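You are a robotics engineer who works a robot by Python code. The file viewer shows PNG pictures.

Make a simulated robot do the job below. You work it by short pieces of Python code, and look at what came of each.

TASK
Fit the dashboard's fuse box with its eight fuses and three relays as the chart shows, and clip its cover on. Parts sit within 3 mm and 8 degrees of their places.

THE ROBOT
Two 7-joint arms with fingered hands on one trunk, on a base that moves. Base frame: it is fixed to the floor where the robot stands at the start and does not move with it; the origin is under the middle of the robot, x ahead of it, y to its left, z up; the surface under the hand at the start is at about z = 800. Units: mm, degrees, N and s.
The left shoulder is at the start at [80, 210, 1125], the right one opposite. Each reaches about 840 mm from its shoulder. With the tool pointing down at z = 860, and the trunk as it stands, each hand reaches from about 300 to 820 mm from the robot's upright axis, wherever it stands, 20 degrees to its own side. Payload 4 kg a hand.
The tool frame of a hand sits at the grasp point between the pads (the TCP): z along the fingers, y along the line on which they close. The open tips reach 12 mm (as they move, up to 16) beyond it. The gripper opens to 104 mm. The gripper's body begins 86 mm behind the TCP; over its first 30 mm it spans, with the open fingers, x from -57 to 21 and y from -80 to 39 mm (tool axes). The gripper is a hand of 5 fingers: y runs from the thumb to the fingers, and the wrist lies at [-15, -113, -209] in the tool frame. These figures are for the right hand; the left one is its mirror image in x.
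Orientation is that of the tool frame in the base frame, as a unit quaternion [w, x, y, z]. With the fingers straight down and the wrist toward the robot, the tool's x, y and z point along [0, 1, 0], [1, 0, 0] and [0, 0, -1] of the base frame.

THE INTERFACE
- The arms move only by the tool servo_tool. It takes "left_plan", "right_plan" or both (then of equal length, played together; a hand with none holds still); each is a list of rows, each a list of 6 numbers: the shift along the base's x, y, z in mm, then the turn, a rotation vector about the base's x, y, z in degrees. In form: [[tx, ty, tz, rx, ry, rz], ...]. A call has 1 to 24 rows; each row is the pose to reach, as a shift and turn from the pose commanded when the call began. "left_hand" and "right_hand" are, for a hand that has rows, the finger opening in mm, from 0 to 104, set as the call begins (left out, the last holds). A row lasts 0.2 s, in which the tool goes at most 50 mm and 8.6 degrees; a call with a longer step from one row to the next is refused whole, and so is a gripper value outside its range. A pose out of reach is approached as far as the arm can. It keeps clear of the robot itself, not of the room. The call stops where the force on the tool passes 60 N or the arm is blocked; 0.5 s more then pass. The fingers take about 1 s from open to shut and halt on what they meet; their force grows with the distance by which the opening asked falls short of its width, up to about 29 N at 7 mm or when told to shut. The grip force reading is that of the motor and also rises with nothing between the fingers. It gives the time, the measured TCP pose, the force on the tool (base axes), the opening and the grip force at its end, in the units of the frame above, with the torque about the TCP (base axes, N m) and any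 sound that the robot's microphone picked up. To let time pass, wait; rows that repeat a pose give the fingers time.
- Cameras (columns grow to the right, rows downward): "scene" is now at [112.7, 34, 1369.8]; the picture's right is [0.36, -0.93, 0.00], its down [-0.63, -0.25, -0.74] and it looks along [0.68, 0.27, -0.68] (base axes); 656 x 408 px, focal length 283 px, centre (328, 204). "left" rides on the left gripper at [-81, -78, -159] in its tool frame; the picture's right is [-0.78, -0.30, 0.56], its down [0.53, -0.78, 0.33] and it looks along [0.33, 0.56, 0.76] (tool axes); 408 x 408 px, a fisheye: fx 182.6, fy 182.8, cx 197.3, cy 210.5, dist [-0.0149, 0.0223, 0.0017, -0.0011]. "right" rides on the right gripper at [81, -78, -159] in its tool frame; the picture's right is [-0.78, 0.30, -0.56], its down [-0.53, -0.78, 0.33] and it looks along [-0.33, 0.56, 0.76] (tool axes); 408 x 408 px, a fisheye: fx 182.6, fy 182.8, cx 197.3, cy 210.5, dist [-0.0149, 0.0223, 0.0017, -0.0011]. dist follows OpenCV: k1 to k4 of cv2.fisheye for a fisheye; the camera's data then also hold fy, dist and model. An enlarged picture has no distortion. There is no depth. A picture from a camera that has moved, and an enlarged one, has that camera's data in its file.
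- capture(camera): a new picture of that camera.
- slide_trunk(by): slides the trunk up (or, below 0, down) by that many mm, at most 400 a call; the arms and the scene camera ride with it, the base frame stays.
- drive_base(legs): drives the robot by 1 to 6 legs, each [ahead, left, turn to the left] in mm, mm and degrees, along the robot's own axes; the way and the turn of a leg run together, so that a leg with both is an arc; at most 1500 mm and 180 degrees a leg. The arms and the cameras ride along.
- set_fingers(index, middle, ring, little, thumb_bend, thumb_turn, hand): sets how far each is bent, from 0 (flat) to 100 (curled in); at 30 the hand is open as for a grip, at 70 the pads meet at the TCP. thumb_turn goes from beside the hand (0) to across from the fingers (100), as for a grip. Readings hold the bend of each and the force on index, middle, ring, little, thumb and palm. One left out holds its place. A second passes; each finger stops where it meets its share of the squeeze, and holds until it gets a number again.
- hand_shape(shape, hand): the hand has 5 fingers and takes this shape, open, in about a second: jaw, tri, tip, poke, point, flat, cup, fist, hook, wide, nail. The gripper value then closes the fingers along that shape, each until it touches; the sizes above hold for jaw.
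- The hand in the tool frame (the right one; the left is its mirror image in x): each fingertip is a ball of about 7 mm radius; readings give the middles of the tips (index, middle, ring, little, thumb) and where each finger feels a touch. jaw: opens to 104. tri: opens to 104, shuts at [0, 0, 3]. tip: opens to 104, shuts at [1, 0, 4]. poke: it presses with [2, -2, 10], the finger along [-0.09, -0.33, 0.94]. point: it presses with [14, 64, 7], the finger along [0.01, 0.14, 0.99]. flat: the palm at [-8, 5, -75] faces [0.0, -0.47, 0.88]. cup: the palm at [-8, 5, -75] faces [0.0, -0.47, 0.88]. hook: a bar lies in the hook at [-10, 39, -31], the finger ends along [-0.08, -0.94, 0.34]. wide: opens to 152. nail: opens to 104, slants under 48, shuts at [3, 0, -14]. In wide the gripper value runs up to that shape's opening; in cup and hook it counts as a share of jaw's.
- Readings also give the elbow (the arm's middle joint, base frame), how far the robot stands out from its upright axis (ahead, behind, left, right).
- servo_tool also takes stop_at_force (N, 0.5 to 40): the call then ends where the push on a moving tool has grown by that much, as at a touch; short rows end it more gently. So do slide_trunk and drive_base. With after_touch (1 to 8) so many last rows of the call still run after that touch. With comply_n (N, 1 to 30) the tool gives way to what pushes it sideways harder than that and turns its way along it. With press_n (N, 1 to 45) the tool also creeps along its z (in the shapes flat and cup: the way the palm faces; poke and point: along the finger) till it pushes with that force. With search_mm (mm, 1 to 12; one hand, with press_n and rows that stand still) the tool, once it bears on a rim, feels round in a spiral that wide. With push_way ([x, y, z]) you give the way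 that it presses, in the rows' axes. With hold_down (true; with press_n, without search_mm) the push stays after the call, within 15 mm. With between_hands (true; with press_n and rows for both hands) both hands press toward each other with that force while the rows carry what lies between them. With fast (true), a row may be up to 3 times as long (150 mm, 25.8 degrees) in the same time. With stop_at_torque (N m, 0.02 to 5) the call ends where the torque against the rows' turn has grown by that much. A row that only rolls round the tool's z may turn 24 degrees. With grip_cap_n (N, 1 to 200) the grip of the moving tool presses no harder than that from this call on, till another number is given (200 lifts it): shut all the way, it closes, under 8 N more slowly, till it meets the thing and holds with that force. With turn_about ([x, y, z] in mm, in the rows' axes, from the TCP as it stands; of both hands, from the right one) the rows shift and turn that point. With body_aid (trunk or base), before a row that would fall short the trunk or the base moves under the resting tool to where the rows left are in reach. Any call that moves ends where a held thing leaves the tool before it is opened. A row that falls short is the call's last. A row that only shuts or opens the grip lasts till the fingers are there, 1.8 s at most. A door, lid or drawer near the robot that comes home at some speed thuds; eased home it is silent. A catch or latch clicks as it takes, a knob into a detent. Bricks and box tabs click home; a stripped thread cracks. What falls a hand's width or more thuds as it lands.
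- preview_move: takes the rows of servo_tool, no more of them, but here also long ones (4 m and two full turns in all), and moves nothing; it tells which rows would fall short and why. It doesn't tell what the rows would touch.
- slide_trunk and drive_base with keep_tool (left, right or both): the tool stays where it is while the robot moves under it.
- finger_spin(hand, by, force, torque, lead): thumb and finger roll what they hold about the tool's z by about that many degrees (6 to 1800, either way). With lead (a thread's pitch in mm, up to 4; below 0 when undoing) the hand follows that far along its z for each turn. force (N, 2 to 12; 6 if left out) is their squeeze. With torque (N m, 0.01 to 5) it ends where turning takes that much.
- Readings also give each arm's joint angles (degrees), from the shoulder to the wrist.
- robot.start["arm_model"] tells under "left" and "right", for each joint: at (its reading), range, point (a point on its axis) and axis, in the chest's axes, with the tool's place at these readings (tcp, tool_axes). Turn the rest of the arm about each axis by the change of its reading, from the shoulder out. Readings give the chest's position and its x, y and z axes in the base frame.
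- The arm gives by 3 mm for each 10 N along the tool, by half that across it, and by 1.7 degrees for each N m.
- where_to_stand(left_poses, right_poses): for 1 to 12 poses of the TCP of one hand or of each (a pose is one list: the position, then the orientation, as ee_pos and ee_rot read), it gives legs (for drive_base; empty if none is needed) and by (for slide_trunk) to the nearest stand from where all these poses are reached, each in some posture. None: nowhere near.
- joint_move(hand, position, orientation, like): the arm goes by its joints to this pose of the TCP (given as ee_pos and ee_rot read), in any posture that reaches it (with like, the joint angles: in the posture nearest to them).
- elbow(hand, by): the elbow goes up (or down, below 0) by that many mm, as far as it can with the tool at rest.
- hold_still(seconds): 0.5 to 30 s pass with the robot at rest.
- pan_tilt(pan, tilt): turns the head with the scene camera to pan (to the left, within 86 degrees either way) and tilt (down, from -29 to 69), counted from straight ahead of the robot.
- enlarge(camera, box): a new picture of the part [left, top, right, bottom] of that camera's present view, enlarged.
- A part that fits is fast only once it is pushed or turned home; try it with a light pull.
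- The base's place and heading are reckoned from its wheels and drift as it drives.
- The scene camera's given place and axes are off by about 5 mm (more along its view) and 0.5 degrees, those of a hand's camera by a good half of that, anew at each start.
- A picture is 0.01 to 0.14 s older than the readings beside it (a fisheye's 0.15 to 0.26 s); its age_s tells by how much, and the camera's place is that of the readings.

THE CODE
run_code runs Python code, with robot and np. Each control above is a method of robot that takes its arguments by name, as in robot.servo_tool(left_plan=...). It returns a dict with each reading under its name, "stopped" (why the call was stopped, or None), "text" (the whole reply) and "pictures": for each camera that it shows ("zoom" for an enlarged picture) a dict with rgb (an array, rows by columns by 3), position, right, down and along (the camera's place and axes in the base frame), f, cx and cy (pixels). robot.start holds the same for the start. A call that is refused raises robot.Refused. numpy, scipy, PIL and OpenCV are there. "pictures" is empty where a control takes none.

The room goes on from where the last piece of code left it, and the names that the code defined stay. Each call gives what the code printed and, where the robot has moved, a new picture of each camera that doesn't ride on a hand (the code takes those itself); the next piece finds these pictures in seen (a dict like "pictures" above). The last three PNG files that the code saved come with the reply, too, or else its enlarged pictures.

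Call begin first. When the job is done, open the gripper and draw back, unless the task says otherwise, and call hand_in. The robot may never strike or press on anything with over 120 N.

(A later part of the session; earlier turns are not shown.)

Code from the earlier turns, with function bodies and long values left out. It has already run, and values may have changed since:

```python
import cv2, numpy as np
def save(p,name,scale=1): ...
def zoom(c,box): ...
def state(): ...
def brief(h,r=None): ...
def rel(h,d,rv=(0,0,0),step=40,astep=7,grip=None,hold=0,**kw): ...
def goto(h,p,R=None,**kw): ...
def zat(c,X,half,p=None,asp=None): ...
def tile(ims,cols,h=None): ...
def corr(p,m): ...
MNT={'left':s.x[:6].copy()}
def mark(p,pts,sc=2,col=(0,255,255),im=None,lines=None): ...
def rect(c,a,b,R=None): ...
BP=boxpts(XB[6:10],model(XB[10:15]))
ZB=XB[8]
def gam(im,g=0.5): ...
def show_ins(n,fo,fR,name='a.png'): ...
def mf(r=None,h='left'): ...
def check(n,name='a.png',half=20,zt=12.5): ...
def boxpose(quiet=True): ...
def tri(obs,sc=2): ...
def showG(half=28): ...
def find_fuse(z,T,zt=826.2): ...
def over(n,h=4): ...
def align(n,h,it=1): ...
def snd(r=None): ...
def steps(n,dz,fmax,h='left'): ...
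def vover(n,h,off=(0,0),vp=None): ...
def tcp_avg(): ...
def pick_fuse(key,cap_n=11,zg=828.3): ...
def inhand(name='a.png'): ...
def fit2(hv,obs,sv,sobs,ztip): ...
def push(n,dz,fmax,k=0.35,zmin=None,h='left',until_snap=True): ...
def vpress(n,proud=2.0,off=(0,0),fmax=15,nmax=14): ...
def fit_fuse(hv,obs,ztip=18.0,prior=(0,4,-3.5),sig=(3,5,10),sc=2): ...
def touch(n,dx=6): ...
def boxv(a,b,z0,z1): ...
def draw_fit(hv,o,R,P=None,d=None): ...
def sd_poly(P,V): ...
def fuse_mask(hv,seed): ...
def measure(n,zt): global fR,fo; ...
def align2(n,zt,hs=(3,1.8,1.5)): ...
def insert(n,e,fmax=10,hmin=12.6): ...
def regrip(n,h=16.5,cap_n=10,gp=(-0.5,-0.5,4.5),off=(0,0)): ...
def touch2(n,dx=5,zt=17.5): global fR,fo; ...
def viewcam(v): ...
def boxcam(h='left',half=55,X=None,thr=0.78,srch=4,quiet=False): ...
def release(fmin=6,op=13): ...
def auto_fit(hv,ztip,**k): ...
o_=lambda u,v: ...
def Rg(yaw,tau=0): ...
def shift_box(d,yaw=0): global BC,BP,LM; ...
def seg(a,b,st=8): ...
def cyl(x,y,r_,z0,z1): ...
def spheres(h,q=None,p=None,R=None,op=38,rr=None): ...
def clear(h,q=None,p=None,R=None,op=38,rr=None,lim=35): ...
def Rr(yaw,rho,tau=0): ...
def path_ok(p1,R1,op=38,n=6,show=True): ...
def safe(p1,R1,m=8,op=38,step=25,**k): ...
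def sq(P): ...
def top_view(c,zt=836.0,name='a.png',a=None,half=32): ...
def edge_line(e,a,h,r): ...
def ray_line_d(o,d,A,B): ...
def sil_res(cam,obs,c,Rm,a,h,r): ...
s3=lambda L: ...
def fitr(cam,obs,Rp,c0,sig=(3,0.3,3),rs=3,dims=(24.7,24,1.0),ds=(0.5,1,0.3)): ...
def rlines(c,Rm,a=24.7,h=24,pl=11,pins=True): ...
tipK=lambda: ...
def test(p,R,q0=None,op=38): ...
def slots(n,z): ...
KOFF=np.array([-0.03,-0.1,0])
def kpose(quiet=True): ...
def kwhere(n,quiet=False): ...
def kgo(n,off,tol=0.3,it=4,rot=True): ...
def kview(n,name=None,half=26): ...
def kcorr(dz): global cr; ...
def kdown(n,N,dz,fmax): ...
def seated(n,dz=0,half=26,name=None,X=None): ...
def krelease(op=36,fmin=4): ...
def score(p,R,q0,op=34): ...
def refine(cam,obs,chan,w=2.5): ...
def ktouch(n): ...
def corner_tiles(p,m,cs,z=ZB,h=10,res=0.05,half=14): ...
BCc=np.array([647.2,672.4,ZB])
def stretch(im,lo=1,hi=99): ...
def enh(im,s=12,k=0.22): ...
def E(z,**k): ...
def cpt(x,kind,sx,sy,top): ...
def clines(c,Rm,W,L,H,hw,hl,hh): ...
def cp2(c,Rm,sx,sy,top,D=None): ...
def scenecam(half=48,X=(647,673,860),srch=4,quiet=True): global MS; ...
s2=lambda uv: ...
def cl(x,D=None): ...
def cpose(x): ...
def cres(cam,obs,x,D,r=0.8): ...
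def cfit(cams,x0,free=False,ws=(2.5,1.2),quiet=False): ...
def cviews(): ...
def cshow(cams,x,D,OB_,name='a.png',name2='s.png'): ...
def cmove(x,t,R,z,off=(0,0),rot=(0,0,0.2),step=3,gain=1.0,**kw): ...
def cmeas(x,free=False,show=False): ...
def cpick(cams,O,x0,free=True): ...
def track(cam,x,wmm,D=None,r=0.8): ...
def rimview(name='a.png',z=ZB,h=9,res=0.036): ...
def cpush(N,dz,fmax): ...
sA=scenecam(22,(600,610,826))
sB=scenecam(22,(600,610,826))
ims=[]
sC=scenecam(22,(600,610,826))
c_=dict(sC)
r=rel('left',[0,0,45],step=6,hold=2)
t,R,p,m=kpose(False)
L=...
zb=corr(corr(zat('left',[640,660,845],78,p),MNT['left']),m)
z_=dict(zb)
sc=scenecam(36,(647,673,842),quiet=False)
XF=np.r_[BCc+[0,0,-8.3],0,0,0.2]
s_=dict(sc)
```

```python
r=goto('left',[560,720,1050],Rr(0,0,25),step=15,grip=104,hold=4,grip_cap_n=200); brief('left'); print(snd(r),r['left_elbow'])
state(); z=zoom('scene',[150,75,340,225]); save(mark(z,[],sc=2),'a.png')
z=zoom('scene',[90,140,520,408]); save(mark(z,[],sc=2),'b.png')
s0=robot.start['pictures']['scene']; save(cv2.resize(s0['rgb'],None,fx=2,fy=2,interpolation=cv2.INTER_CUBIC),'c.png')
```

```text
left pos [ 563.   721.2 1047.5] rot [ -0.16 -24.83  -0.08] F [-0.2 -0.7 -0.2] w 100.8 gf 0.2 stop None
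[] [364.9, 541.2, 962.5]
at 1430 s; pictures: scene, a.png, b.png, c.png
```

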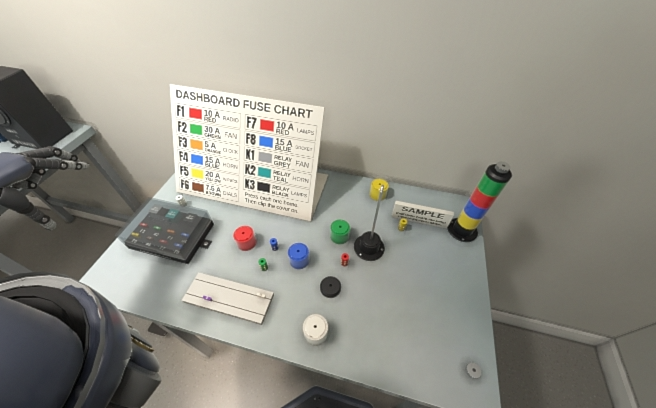

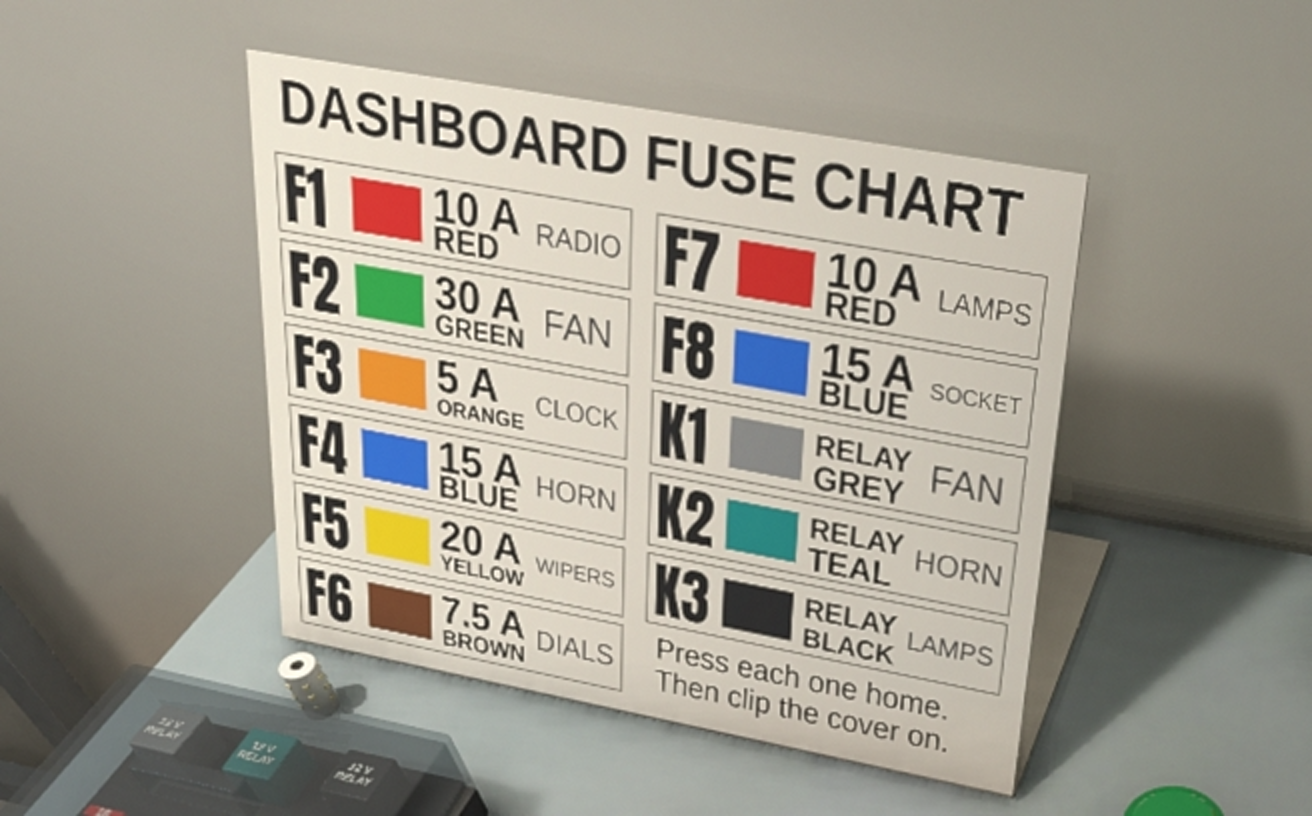

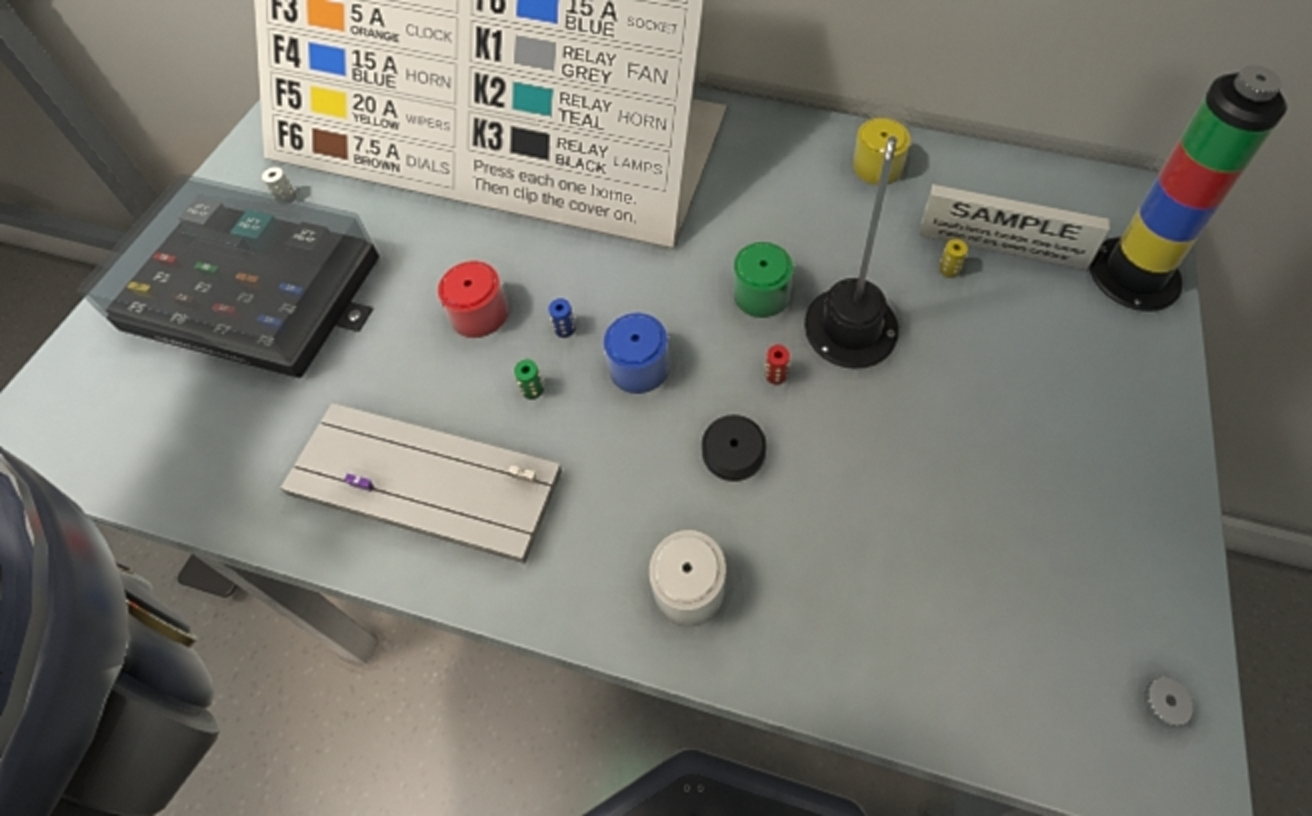

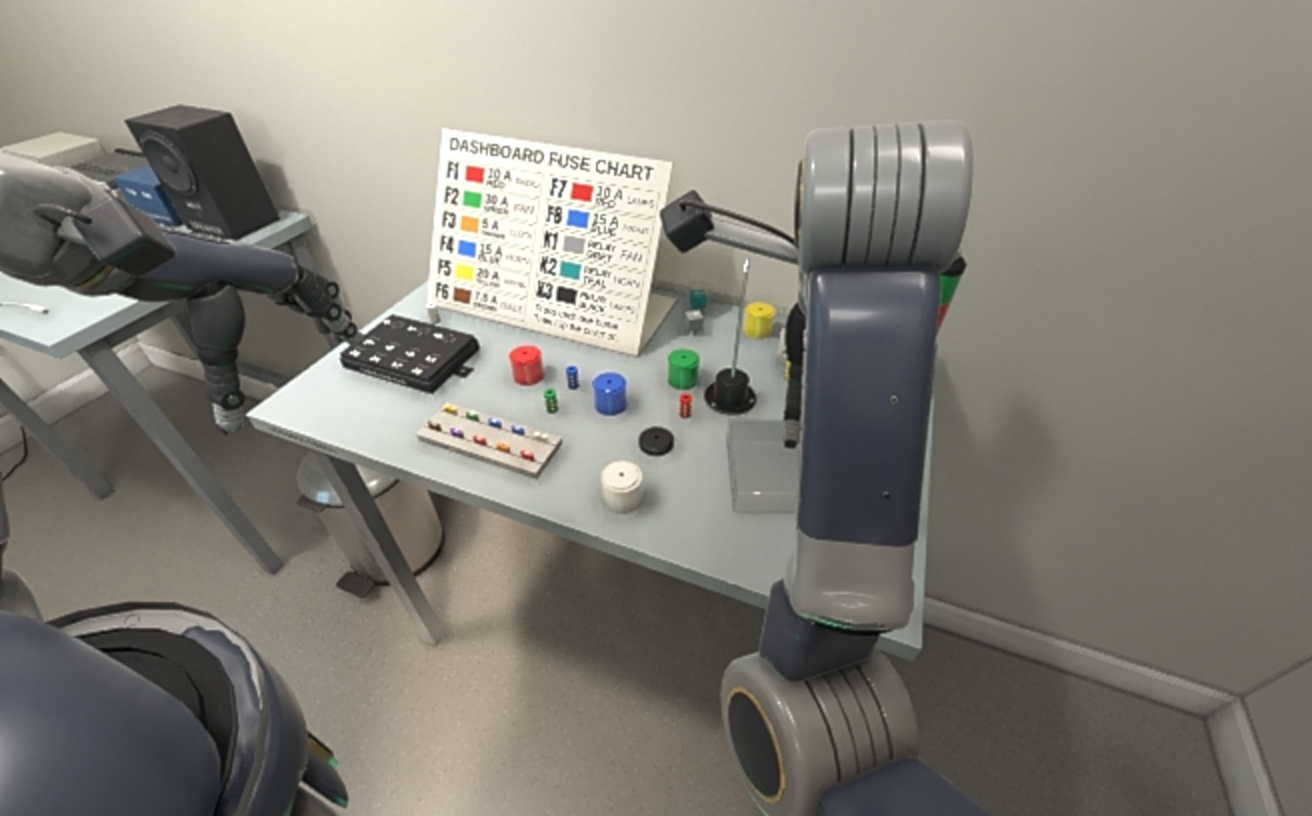

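Request:
hand_in()

```text
Handed in.
```

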